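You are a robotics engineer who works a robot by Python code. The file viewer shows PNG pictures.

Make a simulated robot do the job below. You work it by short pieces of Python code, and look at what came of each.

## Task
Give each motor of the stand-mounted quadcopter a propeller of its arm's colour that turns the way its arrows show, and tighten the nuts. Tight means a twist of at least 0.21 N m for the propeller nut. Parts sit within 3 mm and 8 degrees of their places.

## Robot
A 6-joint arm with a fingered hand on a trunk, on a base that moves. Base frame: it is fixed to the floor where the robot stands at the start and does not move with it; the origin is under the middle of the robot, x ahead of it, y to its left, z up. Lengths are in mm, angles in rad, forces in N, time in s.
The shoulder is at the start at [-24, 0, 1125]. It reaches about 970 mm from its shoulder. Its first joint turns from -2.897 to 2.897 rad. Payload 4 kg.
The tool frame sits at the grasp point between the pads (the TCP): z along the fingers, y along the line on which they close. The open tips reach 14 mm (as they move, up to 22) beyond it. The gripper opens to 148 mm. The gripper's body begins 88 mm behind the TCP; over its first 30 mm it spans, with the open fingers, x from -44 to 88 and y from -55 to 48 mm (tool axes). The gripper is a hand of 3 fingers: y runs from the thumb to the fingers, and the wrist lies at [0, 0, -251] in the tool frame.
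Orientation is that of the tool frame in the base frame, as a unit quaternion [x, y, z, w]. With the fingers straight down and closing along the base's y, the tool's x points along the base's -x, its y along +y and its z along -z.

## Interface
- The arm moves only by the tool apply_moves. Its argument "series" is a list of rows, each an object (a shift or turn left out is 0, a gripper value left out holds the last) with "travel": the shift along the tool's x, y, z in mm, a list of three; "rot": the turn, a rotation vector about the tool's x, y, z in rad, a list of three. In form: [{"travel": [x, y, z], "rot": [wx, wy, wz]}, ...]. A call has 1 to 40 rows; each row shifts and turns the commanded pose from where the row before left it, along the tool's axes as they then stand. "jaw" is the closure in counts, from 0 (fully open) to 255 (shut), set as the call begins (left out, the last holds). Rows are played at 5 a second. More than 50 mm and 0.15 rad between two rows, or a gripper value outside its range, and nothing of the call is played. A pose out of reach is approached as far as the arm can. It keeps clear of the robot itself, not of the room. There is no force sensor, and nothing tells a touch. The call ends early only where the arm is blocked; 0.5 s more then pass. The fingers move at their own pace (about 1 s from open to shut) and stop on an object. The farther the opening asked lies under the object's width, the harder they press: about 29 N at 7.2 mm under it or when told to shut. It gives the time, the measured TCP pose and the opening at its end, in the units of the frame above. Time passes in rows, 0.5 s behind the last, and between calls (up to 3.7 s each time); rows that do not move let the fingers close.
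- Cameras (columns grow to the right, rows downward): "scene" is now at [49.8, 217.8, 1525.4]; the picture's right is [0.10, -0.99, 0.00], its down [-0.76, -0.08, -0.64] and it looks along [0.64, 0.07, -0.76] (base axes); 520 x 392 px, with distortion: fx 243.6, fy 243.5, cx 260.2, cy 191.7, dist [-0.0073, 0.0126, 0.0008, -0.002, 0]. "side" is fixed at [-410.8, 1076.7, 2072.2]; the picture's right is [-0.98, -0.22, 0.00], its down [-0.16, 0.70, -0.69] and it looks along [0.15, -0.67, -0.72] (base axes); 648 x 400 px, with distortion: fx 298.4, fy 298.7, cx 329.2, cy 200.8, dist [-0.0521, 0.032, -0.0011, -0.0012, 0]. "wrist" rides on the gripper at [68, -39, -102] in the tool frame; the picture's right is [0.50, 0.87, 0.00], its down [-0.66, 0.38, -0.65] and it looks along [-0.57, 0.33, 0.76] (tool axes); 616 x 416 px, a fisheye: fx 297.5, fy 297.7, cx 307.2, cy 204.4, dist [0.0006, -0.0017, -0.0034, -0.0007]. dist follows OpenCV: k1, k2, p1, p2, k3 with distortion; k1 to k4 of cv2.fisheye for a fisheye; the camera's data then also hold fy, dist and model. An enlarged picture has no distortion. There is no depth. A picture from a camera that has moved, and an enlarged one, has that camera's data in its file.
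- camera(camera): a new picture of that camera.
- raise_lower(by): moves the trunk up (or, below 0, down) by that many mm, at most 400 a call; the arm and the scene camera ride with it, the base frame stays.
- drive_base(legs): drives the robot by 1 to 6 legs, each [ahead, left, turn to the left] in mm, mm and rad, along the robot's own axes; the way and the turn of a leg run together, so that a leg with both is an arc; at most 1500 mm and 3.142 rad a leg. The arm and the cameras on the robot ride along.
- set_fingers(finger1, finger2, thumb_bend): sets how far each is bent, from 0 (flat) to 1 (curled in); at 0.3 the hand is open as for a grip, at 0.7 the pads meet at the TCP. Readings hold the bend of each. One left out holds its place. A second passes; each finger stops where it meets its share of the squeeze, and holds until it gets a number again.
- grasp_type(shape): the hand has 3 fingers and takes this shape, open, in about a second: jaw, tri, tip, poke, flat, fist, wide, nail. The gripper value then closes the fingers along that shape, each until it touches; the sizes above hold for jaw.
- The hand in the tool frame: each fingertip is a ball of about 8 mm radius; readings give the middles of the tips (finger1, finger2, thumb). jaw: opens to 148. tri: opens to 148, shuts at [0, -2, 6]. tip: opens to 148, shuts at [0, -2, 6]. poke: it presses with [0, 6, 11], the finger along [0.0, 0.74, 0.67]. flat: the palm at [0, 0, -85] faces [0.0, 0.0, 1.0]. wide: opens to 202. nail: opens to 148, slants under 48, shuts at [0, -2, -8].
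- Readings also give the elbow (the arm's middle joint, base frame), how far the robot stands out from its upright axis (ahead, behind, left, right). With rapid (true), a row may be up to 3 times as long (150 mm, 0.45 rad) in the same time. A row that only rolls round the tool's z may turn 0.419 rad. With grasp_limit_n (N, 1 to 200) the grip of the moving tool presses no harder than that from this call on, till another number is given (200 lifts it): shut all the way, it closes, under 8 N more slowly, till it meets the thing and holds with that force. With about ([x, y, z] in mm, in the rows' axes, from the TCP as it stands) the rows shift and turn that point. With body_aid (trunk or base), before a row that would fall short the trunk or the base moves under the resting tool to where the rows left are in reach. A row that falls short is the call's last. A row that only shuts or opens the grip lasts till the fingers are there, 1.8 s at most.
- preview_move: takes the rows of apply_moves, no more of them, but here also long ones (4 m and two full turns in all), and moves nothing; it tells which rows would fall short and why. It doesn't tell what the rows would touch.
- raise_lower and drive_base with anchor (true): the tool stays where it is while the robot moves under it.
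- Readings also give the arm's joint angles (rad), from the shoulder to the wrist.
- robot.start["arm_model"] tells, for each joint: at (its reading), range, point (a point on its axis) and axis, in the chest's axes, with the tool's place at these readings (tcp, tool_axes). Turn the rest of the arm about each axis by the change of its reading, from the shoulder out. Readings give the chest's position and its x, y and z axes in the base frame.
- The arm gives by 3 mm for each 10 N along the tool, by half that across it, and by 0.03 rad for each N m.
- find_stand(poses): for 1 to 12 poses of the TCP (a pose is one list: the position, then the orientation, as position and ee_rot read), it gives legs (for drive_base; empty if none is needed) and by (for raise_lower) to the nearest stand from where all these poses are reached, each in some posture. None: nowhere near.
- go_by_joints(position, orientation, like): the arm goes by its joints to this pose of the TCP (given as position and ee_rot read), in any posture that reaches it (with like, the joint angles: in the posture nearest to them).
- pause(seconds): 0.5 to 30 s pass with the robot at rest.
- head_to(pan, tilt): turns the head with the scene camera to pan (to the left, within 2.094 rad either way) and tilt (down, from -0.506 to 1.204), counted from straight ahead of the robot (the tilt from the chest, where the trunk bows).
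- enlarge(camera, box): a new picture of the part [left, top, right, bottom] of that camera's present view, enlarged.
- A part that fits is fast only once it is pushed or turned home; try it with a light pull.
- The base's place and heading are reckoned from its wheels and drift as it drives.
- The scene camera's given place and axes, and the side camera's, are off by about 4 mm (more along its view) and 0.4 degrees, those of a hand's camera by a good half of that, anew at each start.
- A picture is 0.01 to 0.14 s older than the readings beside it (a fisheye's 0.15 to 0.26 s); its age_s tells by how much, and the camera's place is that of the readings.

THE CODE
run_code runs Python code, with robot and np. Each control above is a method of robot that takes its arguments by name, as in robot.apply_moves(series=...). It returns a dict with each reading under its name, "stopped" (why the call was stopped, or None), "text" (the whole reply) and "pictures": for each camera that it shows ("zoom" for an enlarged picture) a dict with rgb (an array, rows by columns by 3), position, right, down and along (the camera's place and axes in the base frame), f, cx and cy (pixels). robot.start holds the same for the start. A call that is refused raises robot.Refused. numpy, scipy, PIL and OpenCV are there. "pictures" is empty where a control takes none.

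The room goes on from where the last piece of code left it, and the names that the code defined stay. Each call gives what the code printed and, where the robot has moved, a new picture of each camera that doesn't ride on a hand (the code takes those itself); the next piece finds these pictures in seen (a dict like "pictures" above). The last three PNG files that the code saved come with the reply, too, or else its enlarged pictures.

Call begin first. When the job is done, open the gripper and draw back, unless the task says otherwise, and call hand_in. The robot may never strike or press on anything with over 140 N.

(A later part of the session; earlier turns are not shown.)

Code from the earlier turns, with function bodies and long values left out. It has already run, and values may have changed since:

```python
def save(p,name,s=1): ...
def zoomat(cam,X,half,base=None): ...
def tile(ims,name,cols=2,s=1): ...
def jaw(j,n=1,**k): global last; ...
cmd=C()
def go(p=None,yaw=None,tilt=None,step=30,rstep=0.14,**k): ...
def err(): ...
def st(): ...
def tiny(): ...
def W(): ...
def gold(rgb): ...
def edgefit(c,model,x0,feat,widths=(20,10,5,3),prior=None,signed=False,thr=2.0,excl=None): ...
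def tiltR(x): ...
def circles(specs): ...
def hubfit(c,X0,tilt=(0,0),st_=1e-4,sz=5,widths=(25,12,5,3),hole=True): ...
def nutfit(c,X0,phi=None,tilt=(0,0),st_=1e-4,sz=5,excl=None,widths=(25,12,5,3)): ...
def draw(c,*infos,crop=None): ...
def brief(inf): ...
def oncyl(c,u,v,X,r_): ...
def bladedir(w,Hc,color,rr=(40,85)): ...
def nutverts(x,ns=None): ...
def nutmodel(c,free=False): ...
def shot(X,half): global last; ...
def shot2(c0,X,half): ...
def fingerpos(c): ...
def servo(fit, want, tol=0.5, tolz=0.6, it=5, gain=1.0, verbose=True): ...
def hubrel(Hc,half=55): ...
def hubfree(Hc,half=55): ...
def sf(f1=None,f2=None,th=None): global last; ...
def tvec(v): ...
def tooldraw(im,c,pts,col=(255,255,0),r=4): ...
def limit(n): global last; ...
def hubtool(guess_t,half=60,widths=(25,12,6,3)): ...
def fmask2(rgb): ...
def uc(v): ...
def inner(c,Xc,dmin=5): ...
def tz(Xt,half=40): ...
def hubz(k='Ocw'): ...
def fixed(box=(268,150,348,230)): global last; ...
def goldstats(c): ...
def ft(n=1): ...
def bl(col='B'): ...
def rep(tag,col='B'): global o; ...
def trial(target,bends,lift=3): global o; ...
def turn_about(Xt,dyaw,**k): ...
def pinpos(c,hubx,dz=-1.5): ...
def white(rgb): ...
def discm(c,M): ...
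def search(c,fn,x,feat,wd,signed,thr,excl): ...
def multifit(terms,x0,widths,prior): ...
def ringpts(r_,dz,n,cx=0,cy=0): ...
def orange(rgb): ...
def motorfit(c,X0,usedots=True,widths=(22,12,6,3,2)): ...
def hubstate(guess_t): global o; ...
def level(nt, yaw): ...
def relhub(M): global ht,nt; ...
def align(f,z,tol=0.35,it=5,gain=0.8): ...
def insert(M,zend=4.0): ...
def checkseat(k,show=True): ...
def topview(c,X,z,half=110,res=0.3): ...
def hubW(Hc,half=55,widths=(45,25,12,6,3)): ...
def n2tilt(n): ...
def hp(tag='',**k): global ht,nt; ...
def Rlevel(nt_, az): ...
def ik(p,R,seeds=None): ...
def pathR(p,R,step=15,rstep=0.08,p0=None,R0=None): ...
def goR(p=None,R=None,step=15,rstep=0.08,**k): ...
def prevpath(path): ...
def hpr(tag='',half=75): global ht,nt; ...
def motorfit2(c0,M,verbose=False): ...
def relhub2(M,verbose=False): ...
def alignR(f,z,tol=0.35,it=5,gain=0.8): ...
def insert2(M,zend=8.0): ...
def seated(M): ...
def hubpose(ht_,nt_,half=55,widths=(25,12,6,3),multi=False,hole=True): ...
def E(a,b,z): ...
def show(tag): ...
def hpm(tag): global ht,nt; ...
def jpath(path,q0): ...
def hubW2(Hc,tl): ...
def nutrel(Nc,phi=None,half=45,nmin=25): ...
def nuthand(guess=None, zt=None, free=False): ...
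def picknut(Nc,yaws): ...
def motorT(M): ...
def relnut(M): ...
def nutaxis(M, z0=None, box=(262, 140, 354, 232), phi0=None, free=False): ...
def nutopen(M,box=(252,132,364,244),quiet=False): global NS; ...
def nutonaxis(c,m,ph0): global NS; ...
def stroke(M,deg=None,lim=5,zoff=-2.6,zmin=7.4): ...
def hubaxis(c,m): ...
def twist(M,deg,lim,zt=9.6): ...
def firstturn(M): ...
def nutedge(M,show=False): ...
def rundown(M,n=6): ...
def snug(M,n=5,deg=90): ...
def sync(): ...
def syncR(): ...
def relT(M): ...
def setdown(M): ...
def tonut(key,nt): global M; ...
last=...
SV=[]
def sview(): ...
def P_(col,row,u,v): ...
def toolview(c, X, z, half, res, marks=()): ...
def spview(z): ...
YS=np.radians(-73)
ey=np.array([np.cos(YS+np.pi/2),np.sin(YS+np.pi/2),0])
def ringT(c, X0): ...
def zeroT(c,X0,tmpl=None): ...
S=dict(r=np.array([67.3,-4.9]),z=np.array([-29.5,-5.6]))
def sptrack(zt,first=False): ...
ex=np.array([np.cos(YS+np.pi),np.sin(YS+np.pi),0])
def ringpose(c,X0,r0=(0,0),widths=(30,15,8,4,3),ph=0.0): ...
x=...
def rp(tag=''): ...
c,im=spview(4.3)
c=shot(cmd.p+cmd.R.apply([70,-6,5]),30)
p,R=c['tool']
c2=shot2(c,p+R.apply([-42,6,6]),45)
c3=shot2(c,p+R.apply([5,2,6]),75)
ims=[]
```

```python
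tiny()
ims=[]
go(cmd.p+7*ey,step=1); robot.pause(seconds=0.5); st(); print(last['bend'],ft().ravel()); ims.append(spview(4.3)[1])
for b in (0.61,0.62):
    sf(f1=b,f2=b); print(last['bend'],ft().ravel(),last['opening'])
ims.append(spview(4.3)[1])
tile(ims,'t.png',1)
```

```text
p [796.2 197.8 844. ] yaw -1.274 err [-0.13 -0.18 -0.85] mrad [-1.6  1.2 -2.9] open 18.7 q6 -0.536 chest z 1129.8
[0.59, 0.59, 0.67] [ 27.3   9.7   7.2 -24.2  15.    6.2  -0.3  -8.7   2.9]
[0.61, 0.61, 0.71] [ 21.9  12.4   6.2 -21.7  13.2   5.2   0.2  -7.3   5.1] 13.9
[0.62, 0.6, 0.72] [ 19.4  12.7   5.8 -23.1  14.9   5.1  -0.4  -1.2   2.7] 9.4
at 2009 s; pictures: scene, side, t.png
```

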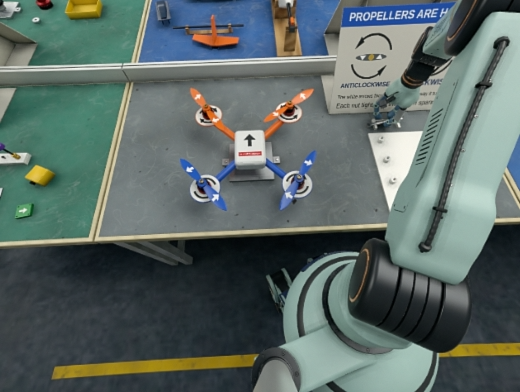

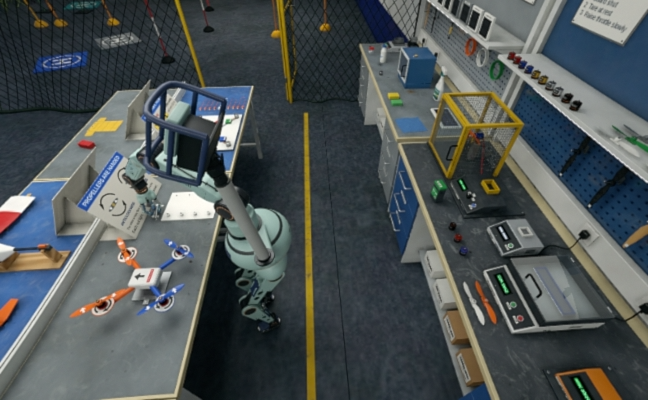

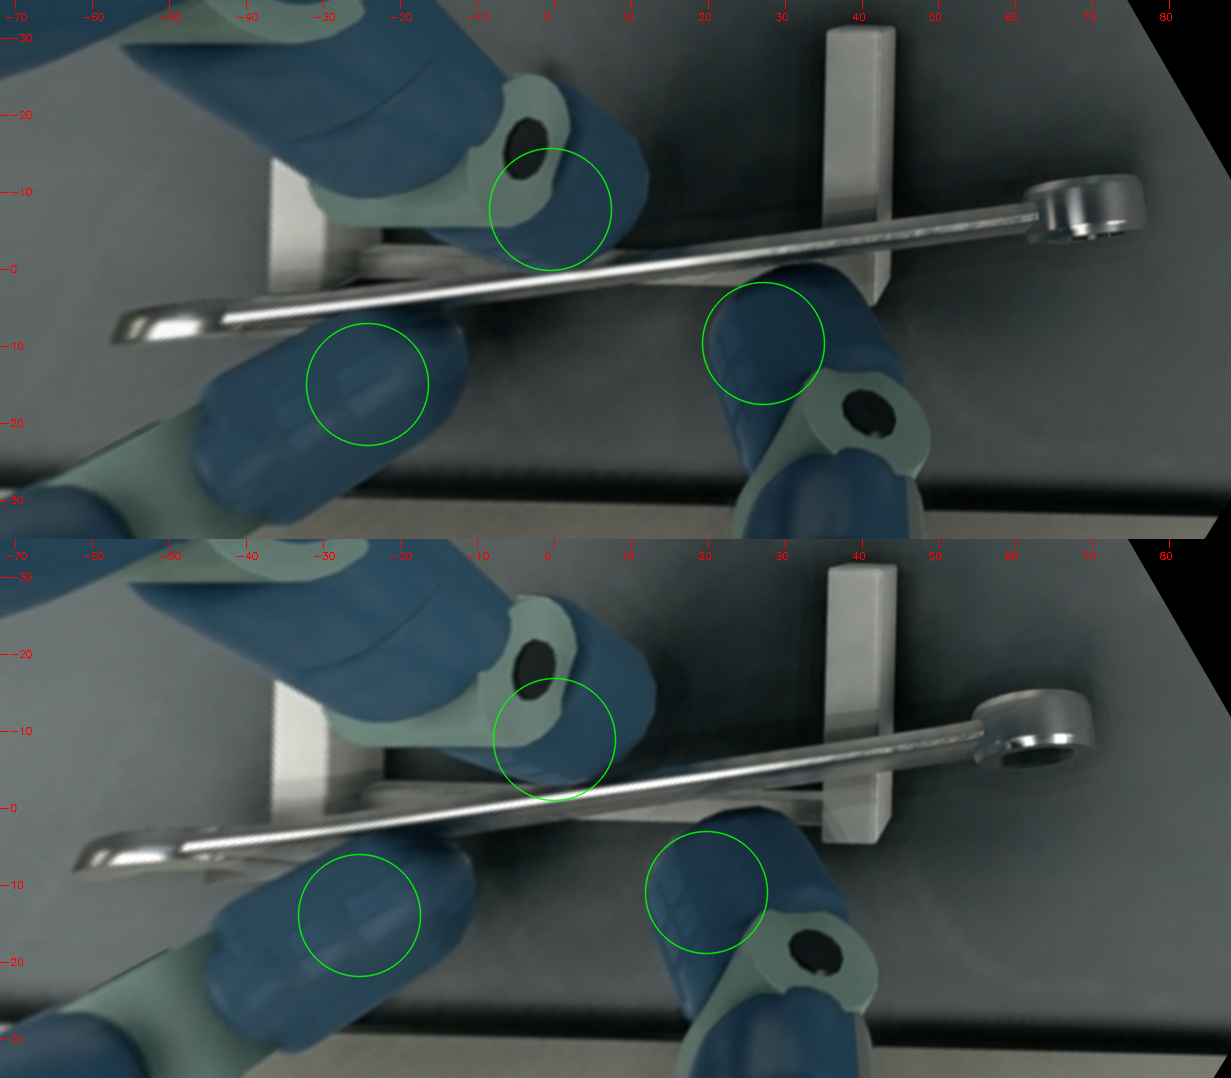

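```python
tiny()
ims=[]
go(cmd.p+1.5*ey+[0,0,3],step=1); robot.pause(seconds=0.5); st(); print(last['bend'],ft().ravel()); ims.append(spview(4.3)[1])
go(cmd.p+[0,0,4],step=1); robot.pause(seconds=0.5); st(); print(last['bend'],ft().ravel()); ims.append(spview(4.3)[1])
ims.append(np.hstack([zoomat('scene',cmd.p,28)['rgb'][:392],zoomat('side',cmd.p,22)['rgb'][:392]]))
tile(ims,'t.png',1)
```

```text
p [798.4 199.1 848. ] yaw -1.274 err [0.64 0.68 0.15] mrad [-4.4  0.8 -2.9] open 12.6 q6 -0.532 chest z 1129.8
[0.62, 0.66, 0.7] [ 19.8  11.    6.2 -13.1   9.9   4.    0.2  -8.    5.5]
p [798.9 198.5 851.8] yaw -1.274 err [ 1.14  0.08 -0.05] mrad [-4.4  0.8 -2.9] open 12.6 q6 -0.532 chest z 1129.8
[0.62, 0.66, 0.7] [ 19.8  11.    6.2 -13.1   9.9   4.    0.2  -8.    5.5]
at 2014 s; pictures: scene, side, t.png
```

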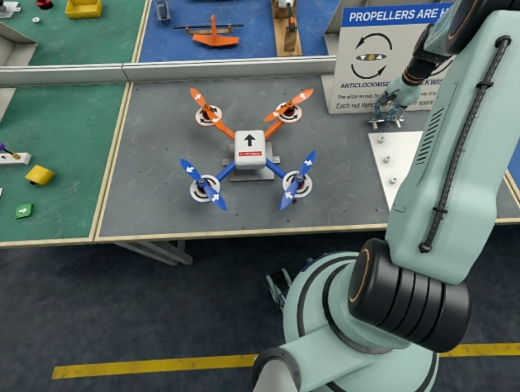

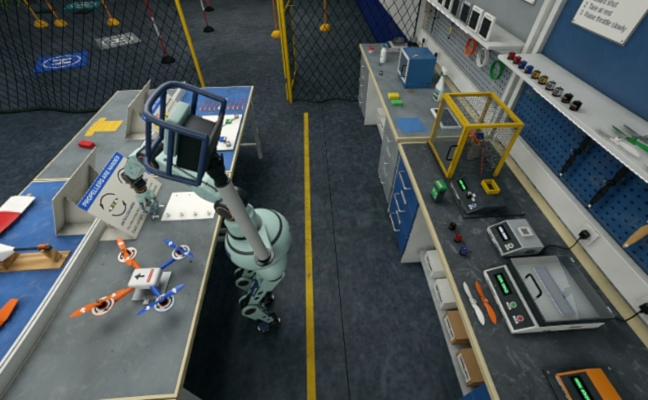

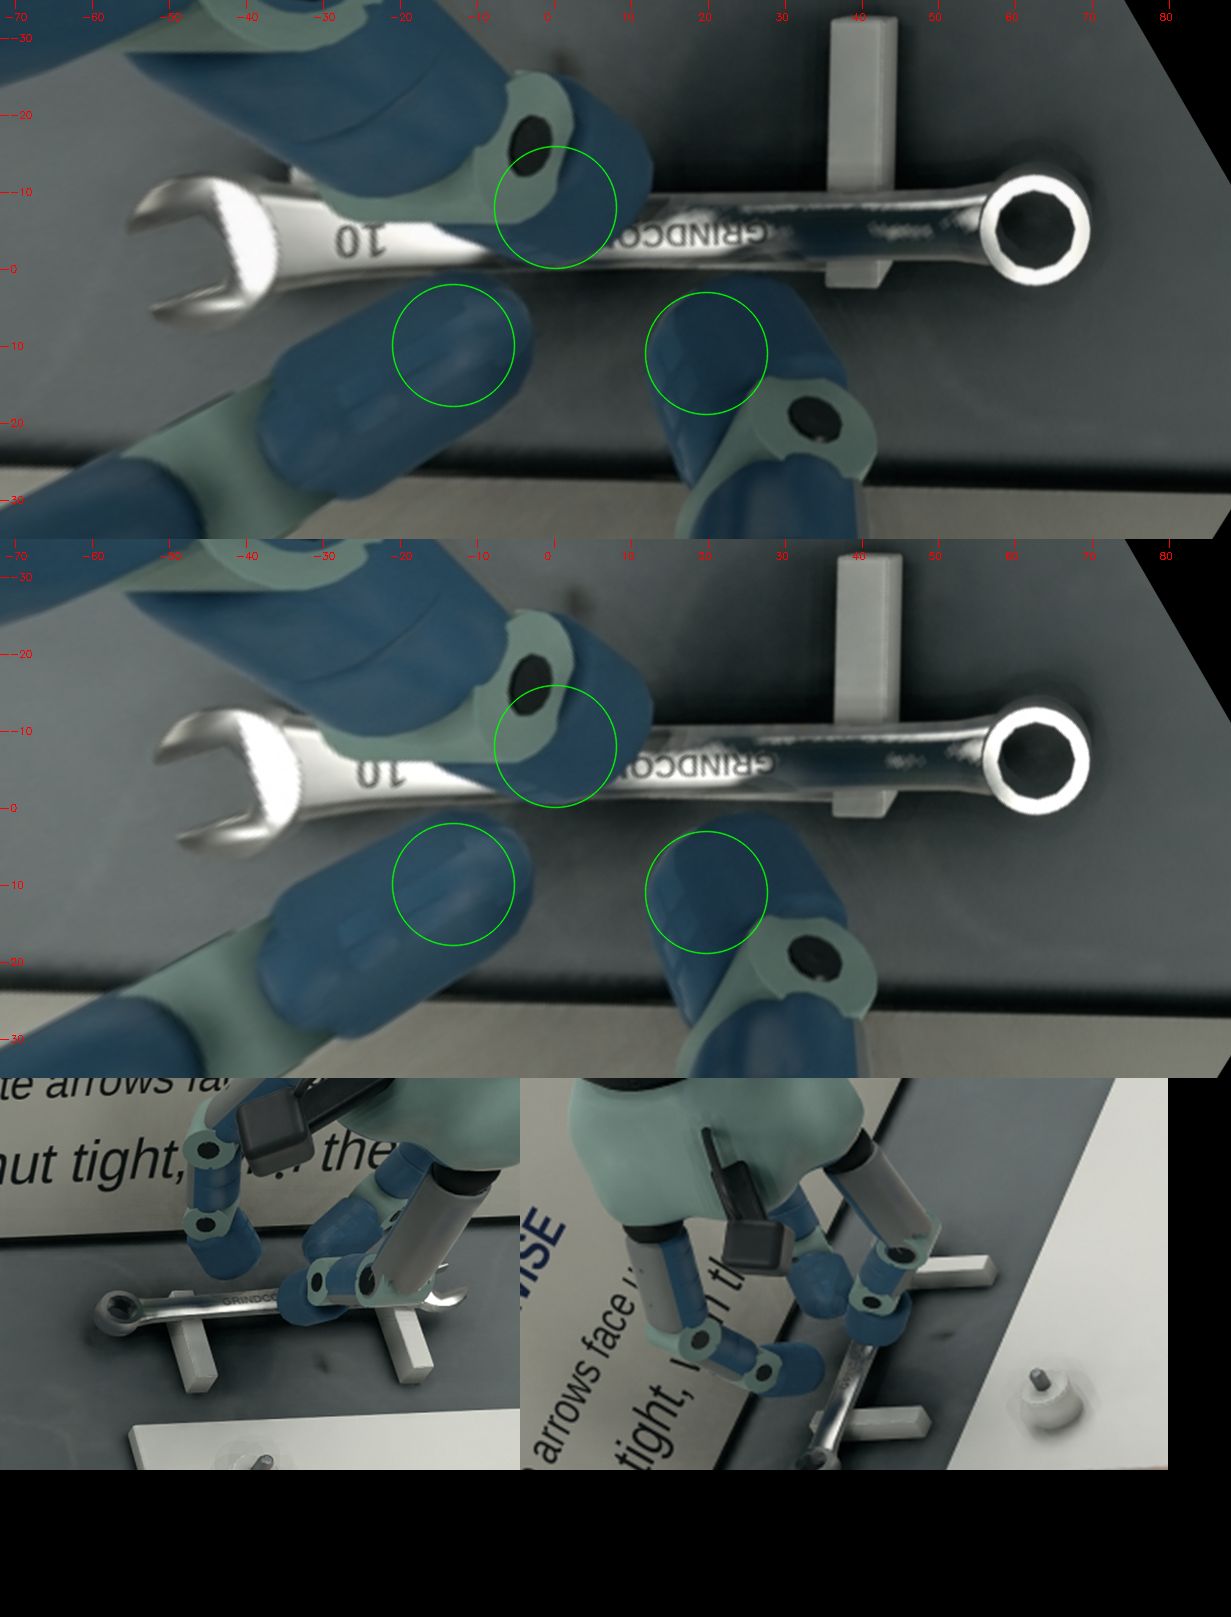

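```python
tiny()
jaw(200); go(cmd.p+[0,0,3]); robot.pause(seconds=0.5); syncR(); go(None,YS)
go(cmd.p-4*ex+2*ey); S['x']=np.array([66.3,-4.8,18.3,0,0,0.]); x=rp('high')
go(cmd.p+[0,0,-8],step=2); S['x']=x-[0,0,8,0,0,0]; x=rp('mid')
dz=x[2]-5.6; go(cmd.p+[0,0,-dz],step=2); S['x']=x-[0,0,dz,0,0,0]; x=rp('low'); st()
a=spview(6.5)[1]
save(a,'t.png')
```

```text
sync [-0.64  0.03  0.25] [-2.02  1.79 -2.12]
high ring [65.52 -5.09 18.03] roll,pitch,yaw [-0.24 -0.34 -1.78] 126 | tips [ 20.4  11.9   5.8 -20.5  12.3   5.9  -0.5 -24.1   5.6]
mid ring [65.76 -4.58 10.59] roll,pitch,yaw [-0.23 -0.29 -1.83] 123 | tips [ 20.4  11.9   5.8 -20.5  12.3   5.9  -0.5 -24.1   5.6]
low ring [65.87 -5.16  6.61] roll,pitch,yaw [-0.27 -0.36 -1.8 ] 118 | tips [ 20.4  11.9   5.8 -20.5  12.3   5.9  -0.5 -24.1   5.6]
p [801.6 195.6 843.5] yaw -1.274 err [1.4  0.39 1.4 ] mrad [-4.4  0.8 -2.9] open 32.6 q6 -0.536 chest z 1129.8
at 2021 s; pictures: scene, side, t.png
```

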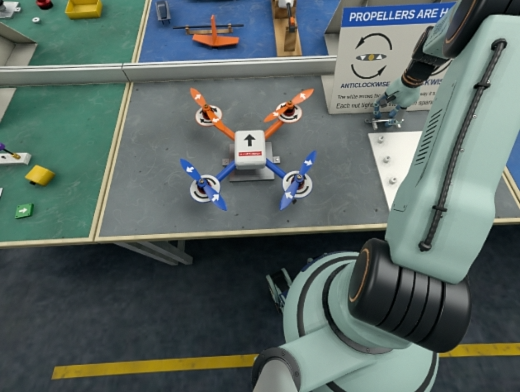

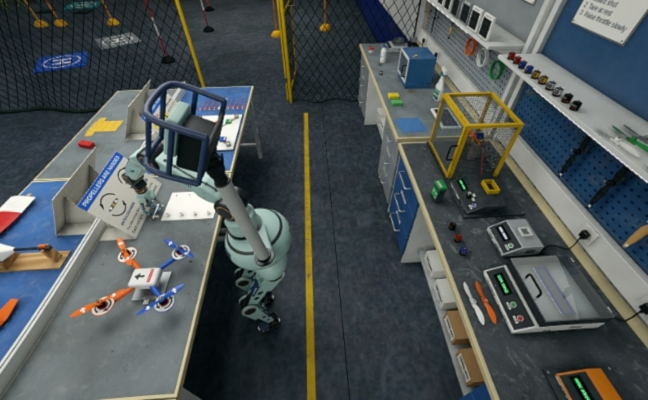

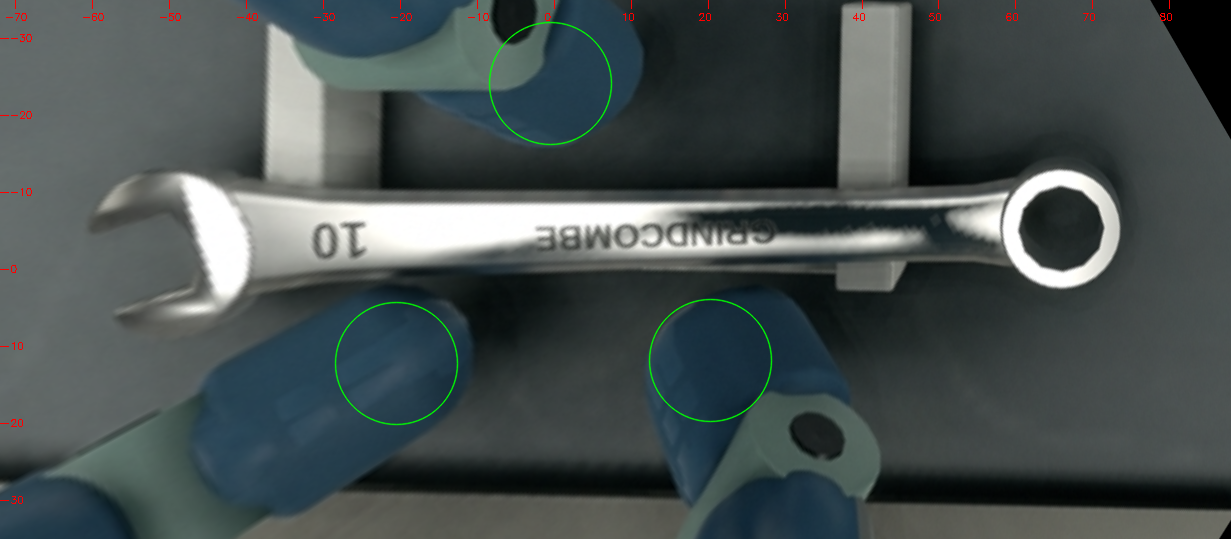

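```python
tiny()
go(cmd.p+[0,0,-0.9])
for i,d in enumerate((5,4,4,4)):
    go(cmd.p-d*ey,step=1.5); S['x'][1]=min(S['x'][1]+d,-0.5); x=rp(str(i)); e=err(); print('   err',e[0] if isinstance(e,tuple) else e)
    if np.abs(ft()[:2,1]-12.1).max()>2.2: break
save(spview(7.5)[1],'t.png')
```

```text
0 ring [66.13 -0.73  5.49] roll,pitch,yaw [-0.28 -0.34  0.19] 120 | tips [ 20.4  11.9   5.8 -20.5  12.3   5.9  -0.5 -24.1   5.6]
   err [0.48 1.75 2.2 ]
1 ring [66.05 -0.84  4.96] roll,pitch,yaw [-0.26 -0.31  0.37] 115 | tips [ 20.4  11.9   5.8 -20.5  12.3   5.9  -0.5 -24.1   5.6]
   err [-0.4   0.82  0.4 ]
2 ring [66.49 -0.71  4.96] roll,pitch,yaw [-0.23 -0.36  0.49] 113 | tips [ 20.4  11.9   5.8 -20.5  12.3   5.9  -0.5 -24.1   5.6]
   err [ 1.43  0.69 -0.2 ]
3 ring [66.37 -0.51  5.07] roll,pitch,yaw [-0.26 -0.32  0.41] 116 | tips [ 20.4  11.9   5.8 -20.5  12.3   5.9  -0.5 -24.1   5.6]
   err [1.86 1.06 0.9 ]
at 2028 s; pictures: scene, side, t.png
```

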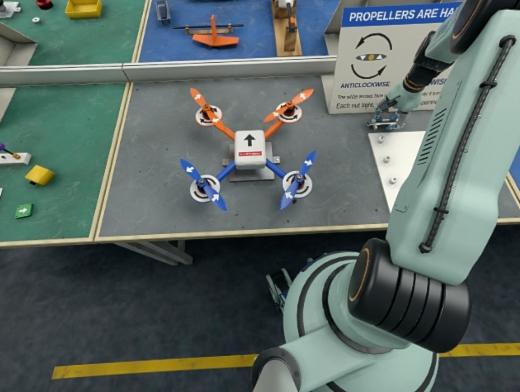

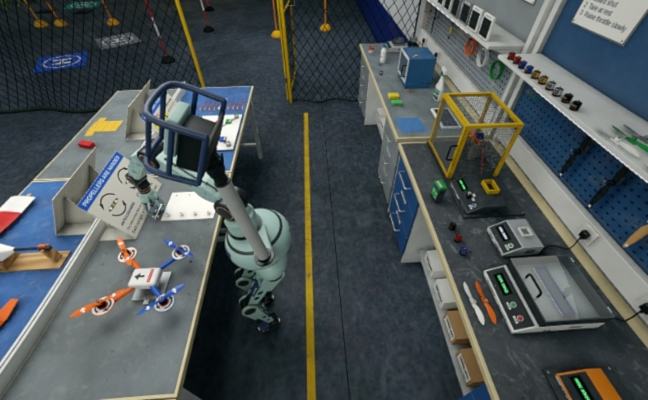

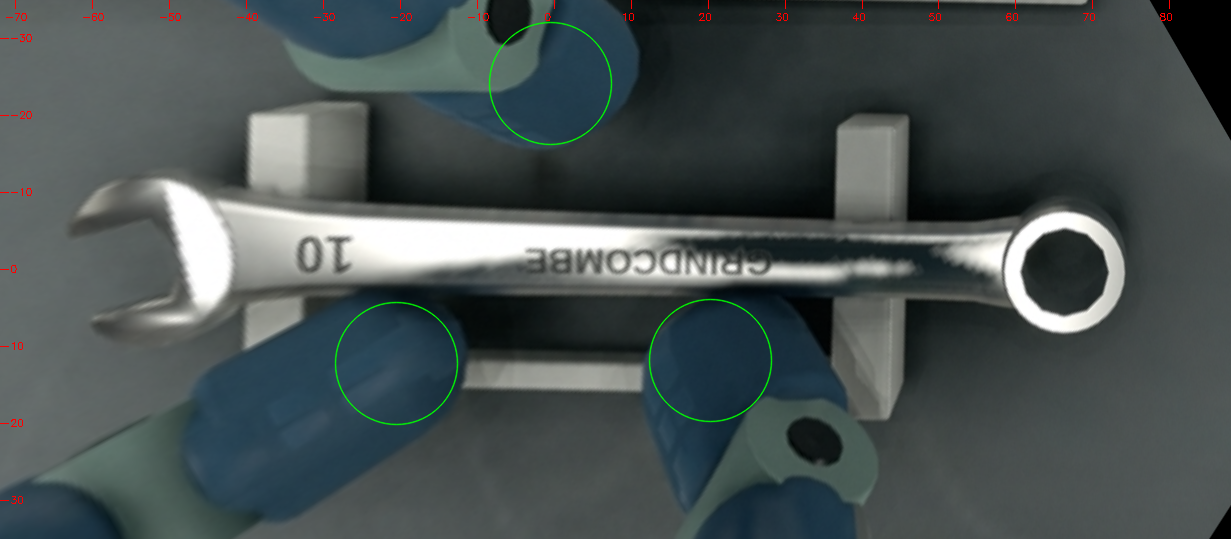

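```python
tiny()
def toz(zt,tol=0.35,it=4):
    for i in range(it):
        x=S['x']
        if abs(x[2]-zt)<tol: break
        d=zt-x[2]; go(cmd.p+[0,0,d*(1 if i==0 else 0.7)],step=1.5); S['x'][2]=zt; rp('z')
jaw(212,grasp_limit_n=4); S['x'][1]-=2; rp('212')
toz(2.6)
jaw(255,grasp_limit_n=4); S['x'][1]-=1.5; rp('shut'); print(last['opening'],last['bend'])
for i in range(2): robot.pause(seconds=1.5); rp('wait')
save(spview(4.5)[1],'t.png')
```

```text
212 ring [66.31 -2.7   4.88] roll,pitch,yaw [-0.25 -0.42  0.5 ] 115 | tips [ 16.7   9.6   6.5 -17.8   9.8   6.4   0.5 -20.6   5.9]
z ring [66.33 -3.07  2.53] roll,pitch,yaw [-0.16 -0.41  0.41] 112 | tips [ 16.7   9.6   6.5 -17.8   9.8   6.4   0.5 -20.6   5.9]
shut ring [66.36 -4.43  6.32] roll,pitch,yaw [-13.36 -14.44 -26.6 ] 15 | tips [  6.7   4.8   6.1  -7.1   5.4   5.9   0.1 -18.1   6.5]
8.6 [0.7, 0.7, 0.65]
wait ring [66.26 -4.98  4.37] roll,pitch,yaw [-13.44  -0.1   -0.9 ] 17 | tips [  6.7   4.8   6.1  -7.1   5.4   5.9   0.4 -17.8   6.1]
wait ring [66.46 -6.32  0.28] roll,pitch,yaw [-3.03  4.27  5.96] 10 | tips [  6.7   4.8   6.1  -7.1   5.4   5.9   0.4 -17.8   6.1]
at 2036 s; pictures: scene, side, t.png
```

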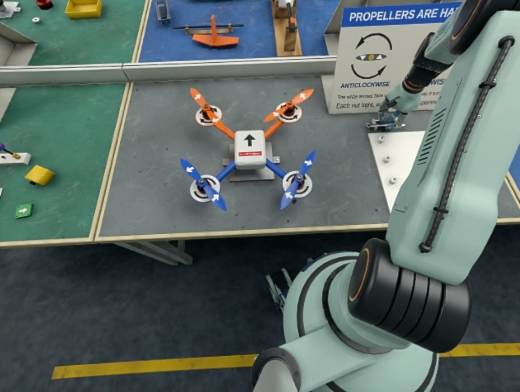

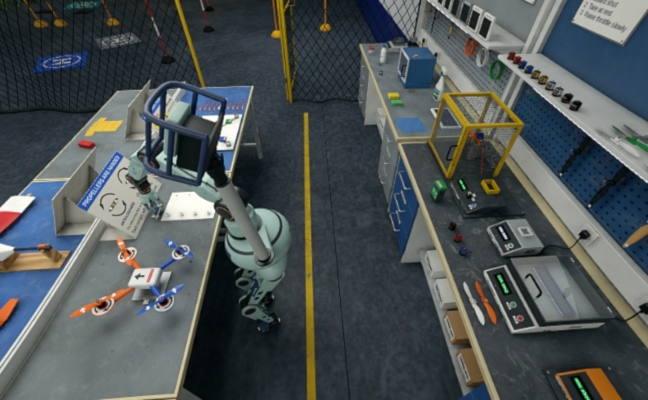

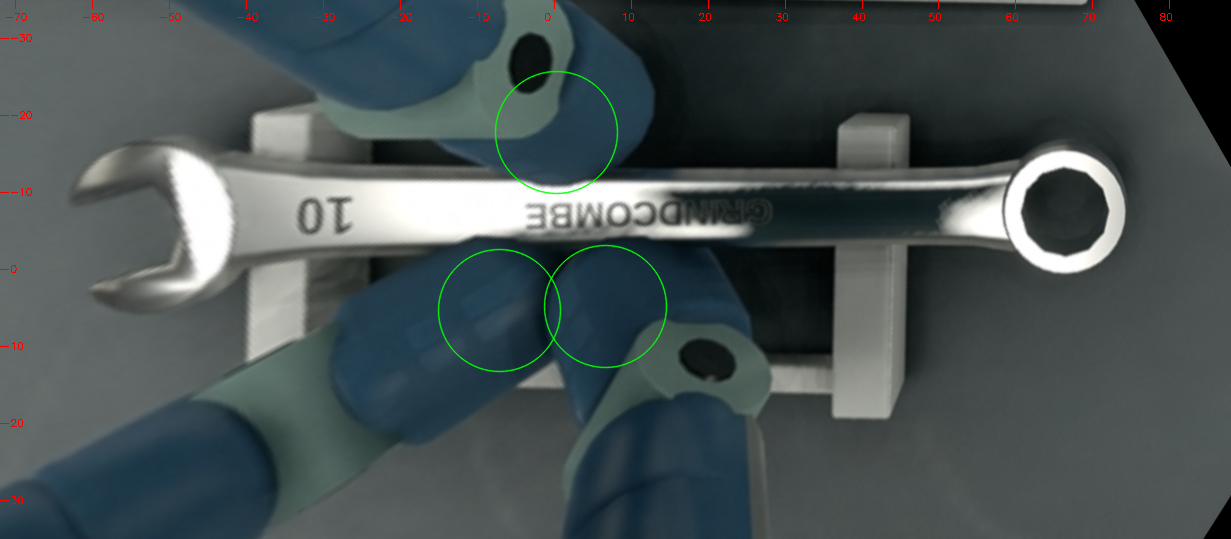

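```python
tiny()
S['x']=np.array([66.3,-8.0,2.5,0,0,0.]); rp('on bars')
for i in range(4):
    go(cmd.p+[0,0,1.3]); x=rp('up%d'%i); print('    z',last['position'][2])
    if abs(x[3])>0.2 or S['inf']['n']<60: break
save(spview(4.5)[1],'t.png')
```

```text
on bars ring [66.37 -8.16  2.28] roll,pitch,yaw [-2.86 -0.57 -0.95] 121 | tips [  6.7   4.8   6.1  -7.1   5.4   5.9  -0.1 -17.4   7.9]
up0 ring [66.33 -8.01  1.93] roll,pitch,yaw [-3.06 -0.18 -0.83] 122 | tips [  6.7   4.8   6.1  -7.1   5.4   5.9  -0.1 -17.4   7.9]
    z 839.9
up1 ring [66.33 -8.01  1.92] roll,pitch,yaw [-3.05 -0.13 -0.78] 125 | tips [  6.7   4.8   6.1  -7.1   5.4   5.9  -0.1 -17.4   7.9]
    z 841.0
up2 ring [66.32 -7.99  2.07] roll,pitch,yaw [-2.97 -0.16 -0.83] 118 | tips [  6.7   4.8   6.1  -7.1   5.4   5.9  -0.1 -17.4   7.9]
    z 842.8
up3 ring [66.37 -8.25  2.  ] roll,pitch,yaw [-2.58 -0.14 -1.15] 123 | tips [  6.7   4.8   6.1  -7.1   5.4   5.9  -0.1 -17.4   7.9]
    z 844.6
at 2041 s; pictures: scene, side, t.png
```

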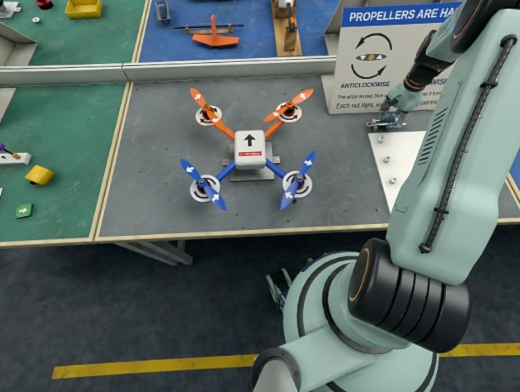

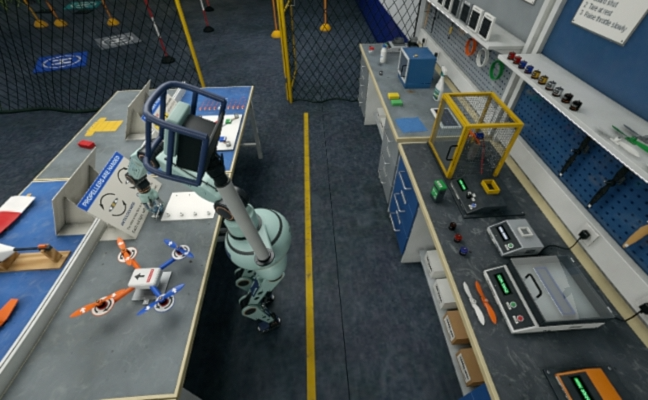

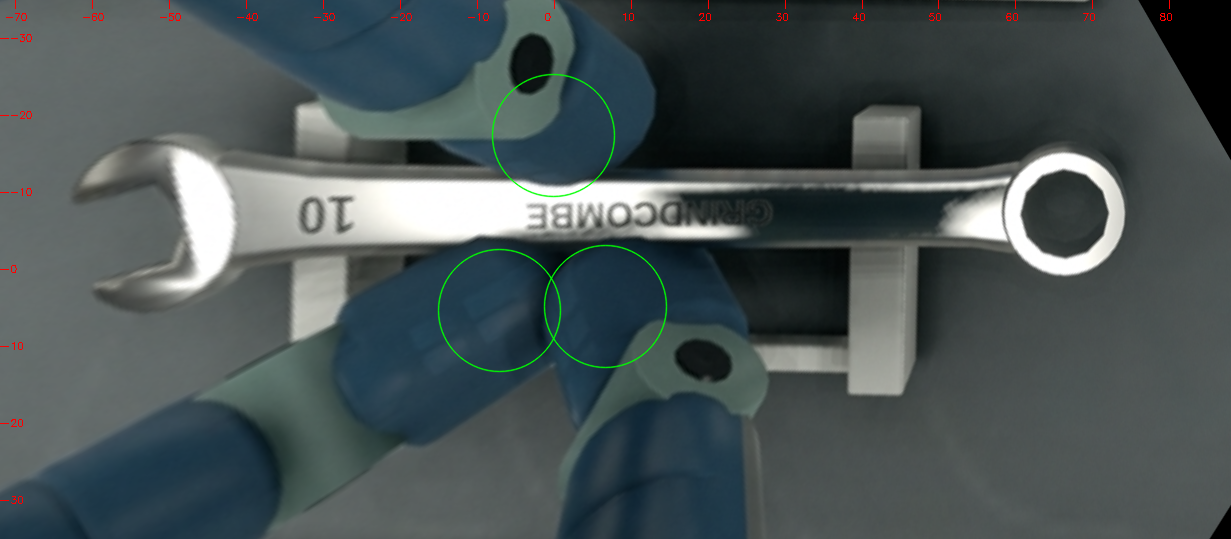

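```python
tiny()
for i in range(3): robot.pause(seconds=10); x=rp('wait')
for lim in (5,6,8):
    limit(lim); robot.pause(seconds=2); x=rp('lim %d'%lim); robot.pause(seconds=5); x=rp('   later')
    if abs(x[3])>0.12 or S['inf']['n']<60: break
save(spview(4.5)[1],'t.png')
```

```text
wait ring [66.51 -8.65  2.58] roll,pitch,yaw [-2.39 -0.79 -1.64] 121 | tips [  6.7   4.8   6.1  -5.8   5.6   6.8  -0.1 -17.4   7.9]
wait ring [66.29 -8.92  0.64] roll,pitch,yaw [-3.55  0.76 -1.32] 119 | tips [  6.9   3.8   5.5  -7.    4.6   6.1  -0.1 -17.4   7.9]
wait ring [66.29 -8.91  0.75] roll,pitch,yaw [-3.54  0.76 -1.32] 120 | tips [  6.9   3.8   5.5  -7.    4.6   6.1  -0.1 -17.4   7.9]
lim 5 ring [66.41 -8.28  1.2 ] roll,pitch,yaw [-3.71  0.19 -1.27] 118 | tips [  7.2   5.4   6.1  -5.5   5.2   4.4   0.2 -17.9   5.9]
   later ring [66.41 -8.27  1.29] roll,pitch,yaw [-3.83  0.14 -1.26] 122 | tips [  7.2   5.4   6.1  -5.5   5.2   4.4   0.2 -17.9   5.9]
lim 6 ring [66.38 -8.22  0.8 ] roll,pitch,yaw [-2.41  0.36 -1.47] 118 | tips [  6.1   5.    5.8  -6.7   4.7   6.2  -0.1 -17.6   6.4]
   later ring [66.4  -8.09  1.31] roll,pitch,yaw [-2.07 -0.27 -1.24] 115 | tips [  6.1   5.    5.8  -7.    5.4   5.3  -0.1 -17.5   6.7]
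lim 8 ring [66.43 -8.25  1.29] roll,pitch,yaw [-2.65 -0.1  -1.3 ] 114 | tips [  5.4   4.9   4.9  -7.    5.4   5.3  -0.1 -17.5   6.7]
   later ring [66.41 -8.12  1.75] roll,pitch,yaw [-2.37 -0.45 -1.18] 119 | tips [  5.9   5.1   6.1  -7.    5.4   5.3  -0.1 -17.5   6.7]
at 2099 s; pictures: scene, side, t.png
```

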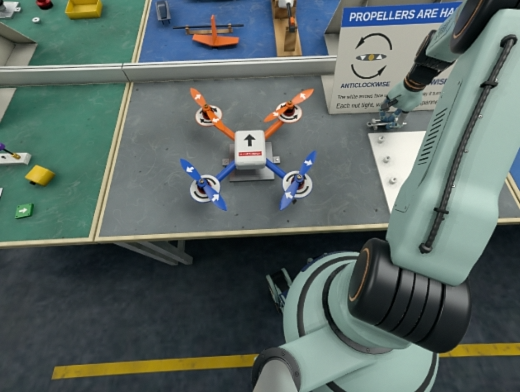

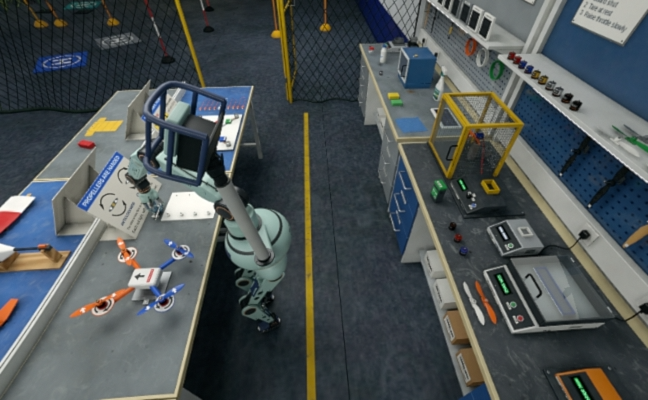

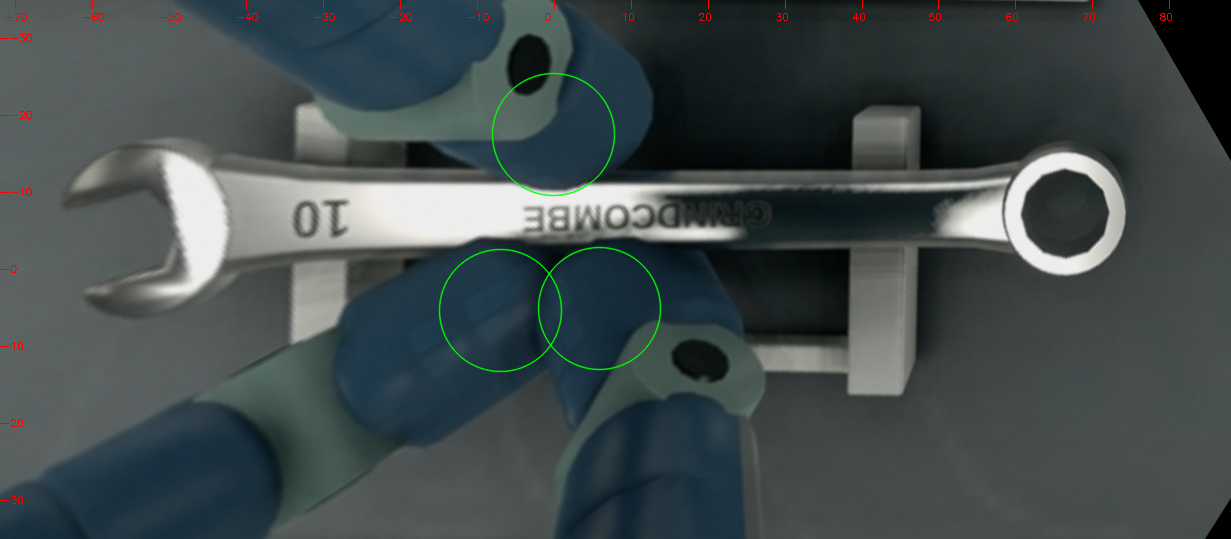

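```python
tiny()
go(cmd.p+[0,0,-1.5])
for lim in (10,12,14,17):
    limit(lim); robot.pause(seconds=1.5); x=rp('lim %d'%lim)
    if abs(x[3])>0.12 or S['inf']['n']<60: break
    robot.pause(seconds=5); x=rp('   later')
    if abs(x[3])>0.12 or S['inf']['n']<60: break
print(last['position'],last['opening'])
save(spview(4.5)[1],'t.png')
```

```text
lim 10 ring [66.43 -8.    1.79] roll,pitch,yaw [-2.83 -0.42 -1.18] 114 | tips [  5.9   5.1   6.1  -7.    5.4   5.3  -0.1 -16.7   6.9]
   later ring [66.43 -8.01  1.78] roll,pitch,yaw [-2.81 -0.47 -1.32] 119 | tips [  5.9   5.1   6.1  -7.    5.4   5.3  -0.1 -16.7   6.9]
lim 12 ring [66.41 -7.77  2.33] roll,pitch,yaw [-3.59 -1.11 -0.92] 117 | tips [  5.5   4.1   4.6  -5.2   3.7   4.8  -0.1 -16.7   6.9]
   later ring [66.41 -7.76  2.33] roll,pitch,yaw [-3.58 -1.1  -0.9 ] 124 | tips [  5.5   4.1   4.6  -5.2   3.7   4.8  -0.1 -16.7   6.9]
lim 14 ring [66.34 -7.73  1.3 ] roll,pitch,yaw [-3.77 -0.29 -0.82] 119 | tips [  5.5   3.9   4.9  -5.4   4.4   4.9  -0.1 -16.7   6.9]
   later ring [66.33 -7.74  1.18] roll,pitch,yaw [-3.74 -0.31 -0.81] 117 | tips [  5.5   3.9   4.9  -5.4   4.4   4.9  -0.1 -16.7   6.9]
lim 17 ring [66.39 -7.74  1.43] roll,pitch,yaw [-3.94 -0.64 -0.87] 111 | tips [  5.5   3.9   4.9  -5.4   4.4   4.9  -0.1 -16.7   6.9]
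   later ring [66.39 -7.74  1.43] roll,pitch,yaw [-3.97 -0.59 -0.92] 112 | tips [  5.5   3.9   4.9  -5.4   4.4   4.9  -0.1 -16.7   6.9]
[785.3, 190.3, 843.1] 9.1
at 2132 s; pictures: scene, side, t.png
```

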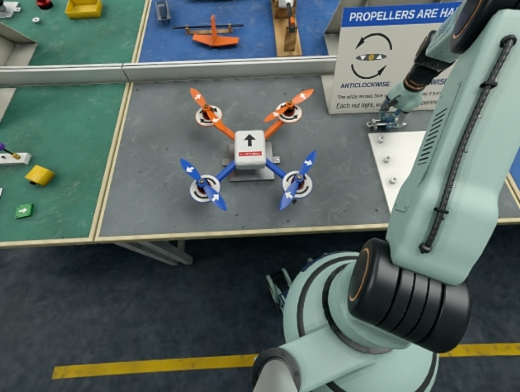

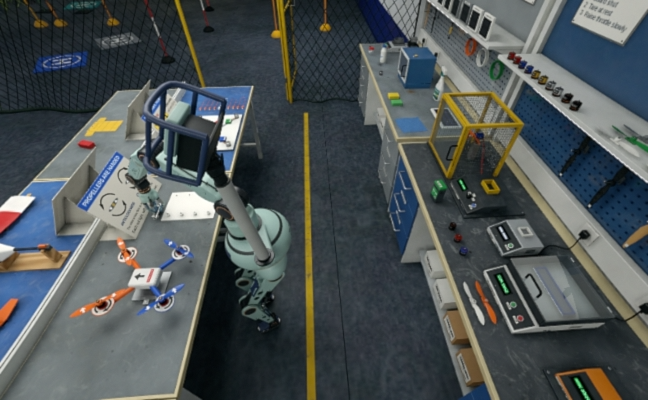

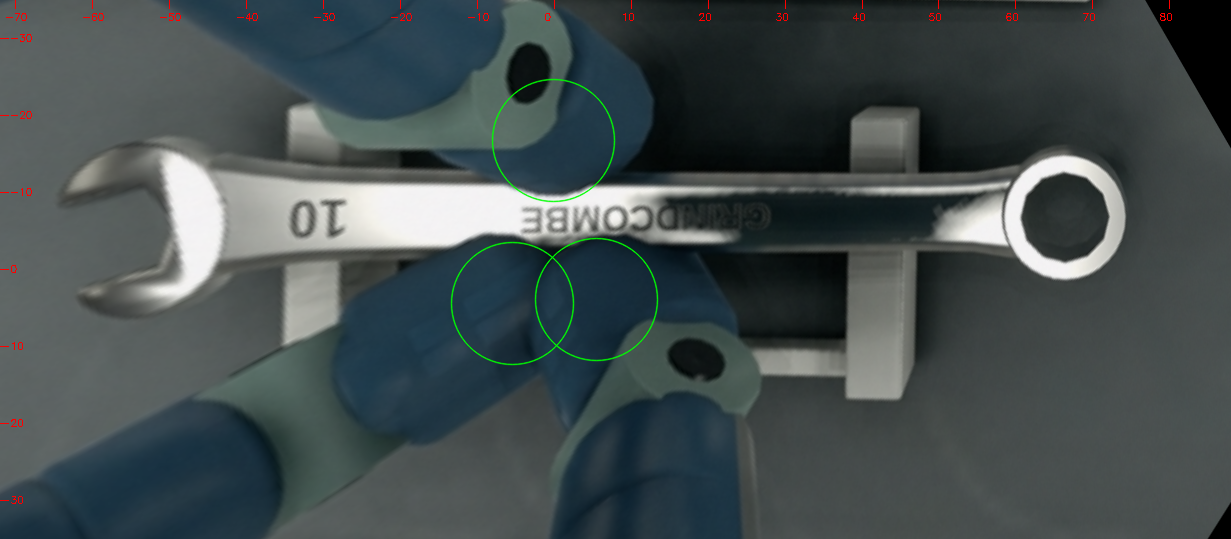

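```python
tiny()
limit(13); robot.pause(seconds=2); rp('13')
c0=SV[0]['ring']; p,R=c0['tool']; X0=R.inv().apply(np.array([776.8,266.3,836.2])-p)
x0,inf=ringpose(c0,X0,(0,0)); print(x0[:3],np.degrees(x0[3:]),inf['n']); RW=p+R.apply(x0[:3]); print(RW, 'tool tilt',R.apply([0,0,1]))
im=topview(SV[0]['open'],np.array([811,154,0]),RW[2]-1.3,16,0.04)
im2=topview(SV[0]['all'],np.array([805,174,0]),RW[2]-1.9,16,0.04)
c=shot(cmd.p+cmd.R.apply([-52,-6,4]),36)
tile([im,im2,toolview(c,(-52,-5),3.5,(16,16),0.04),c['rgb']],'t.png',2)
```

```text
13 ring [66.4  -7.97  1.59] roll,pitch,yaw [-3.67 -0.58 -1.02] 116 | tips [  6.2   3.8   5.6  -5.4   4.4   4.9  -0.1 -16.7   6.9]
[73.41  6.33 37.36] [ 0.15 -0.48  0.25] 122
[776.96 266.54 836.12] tool tilt [ 0.  0. -1.]
at 2135 s; pictures: scene, side, t.png
```

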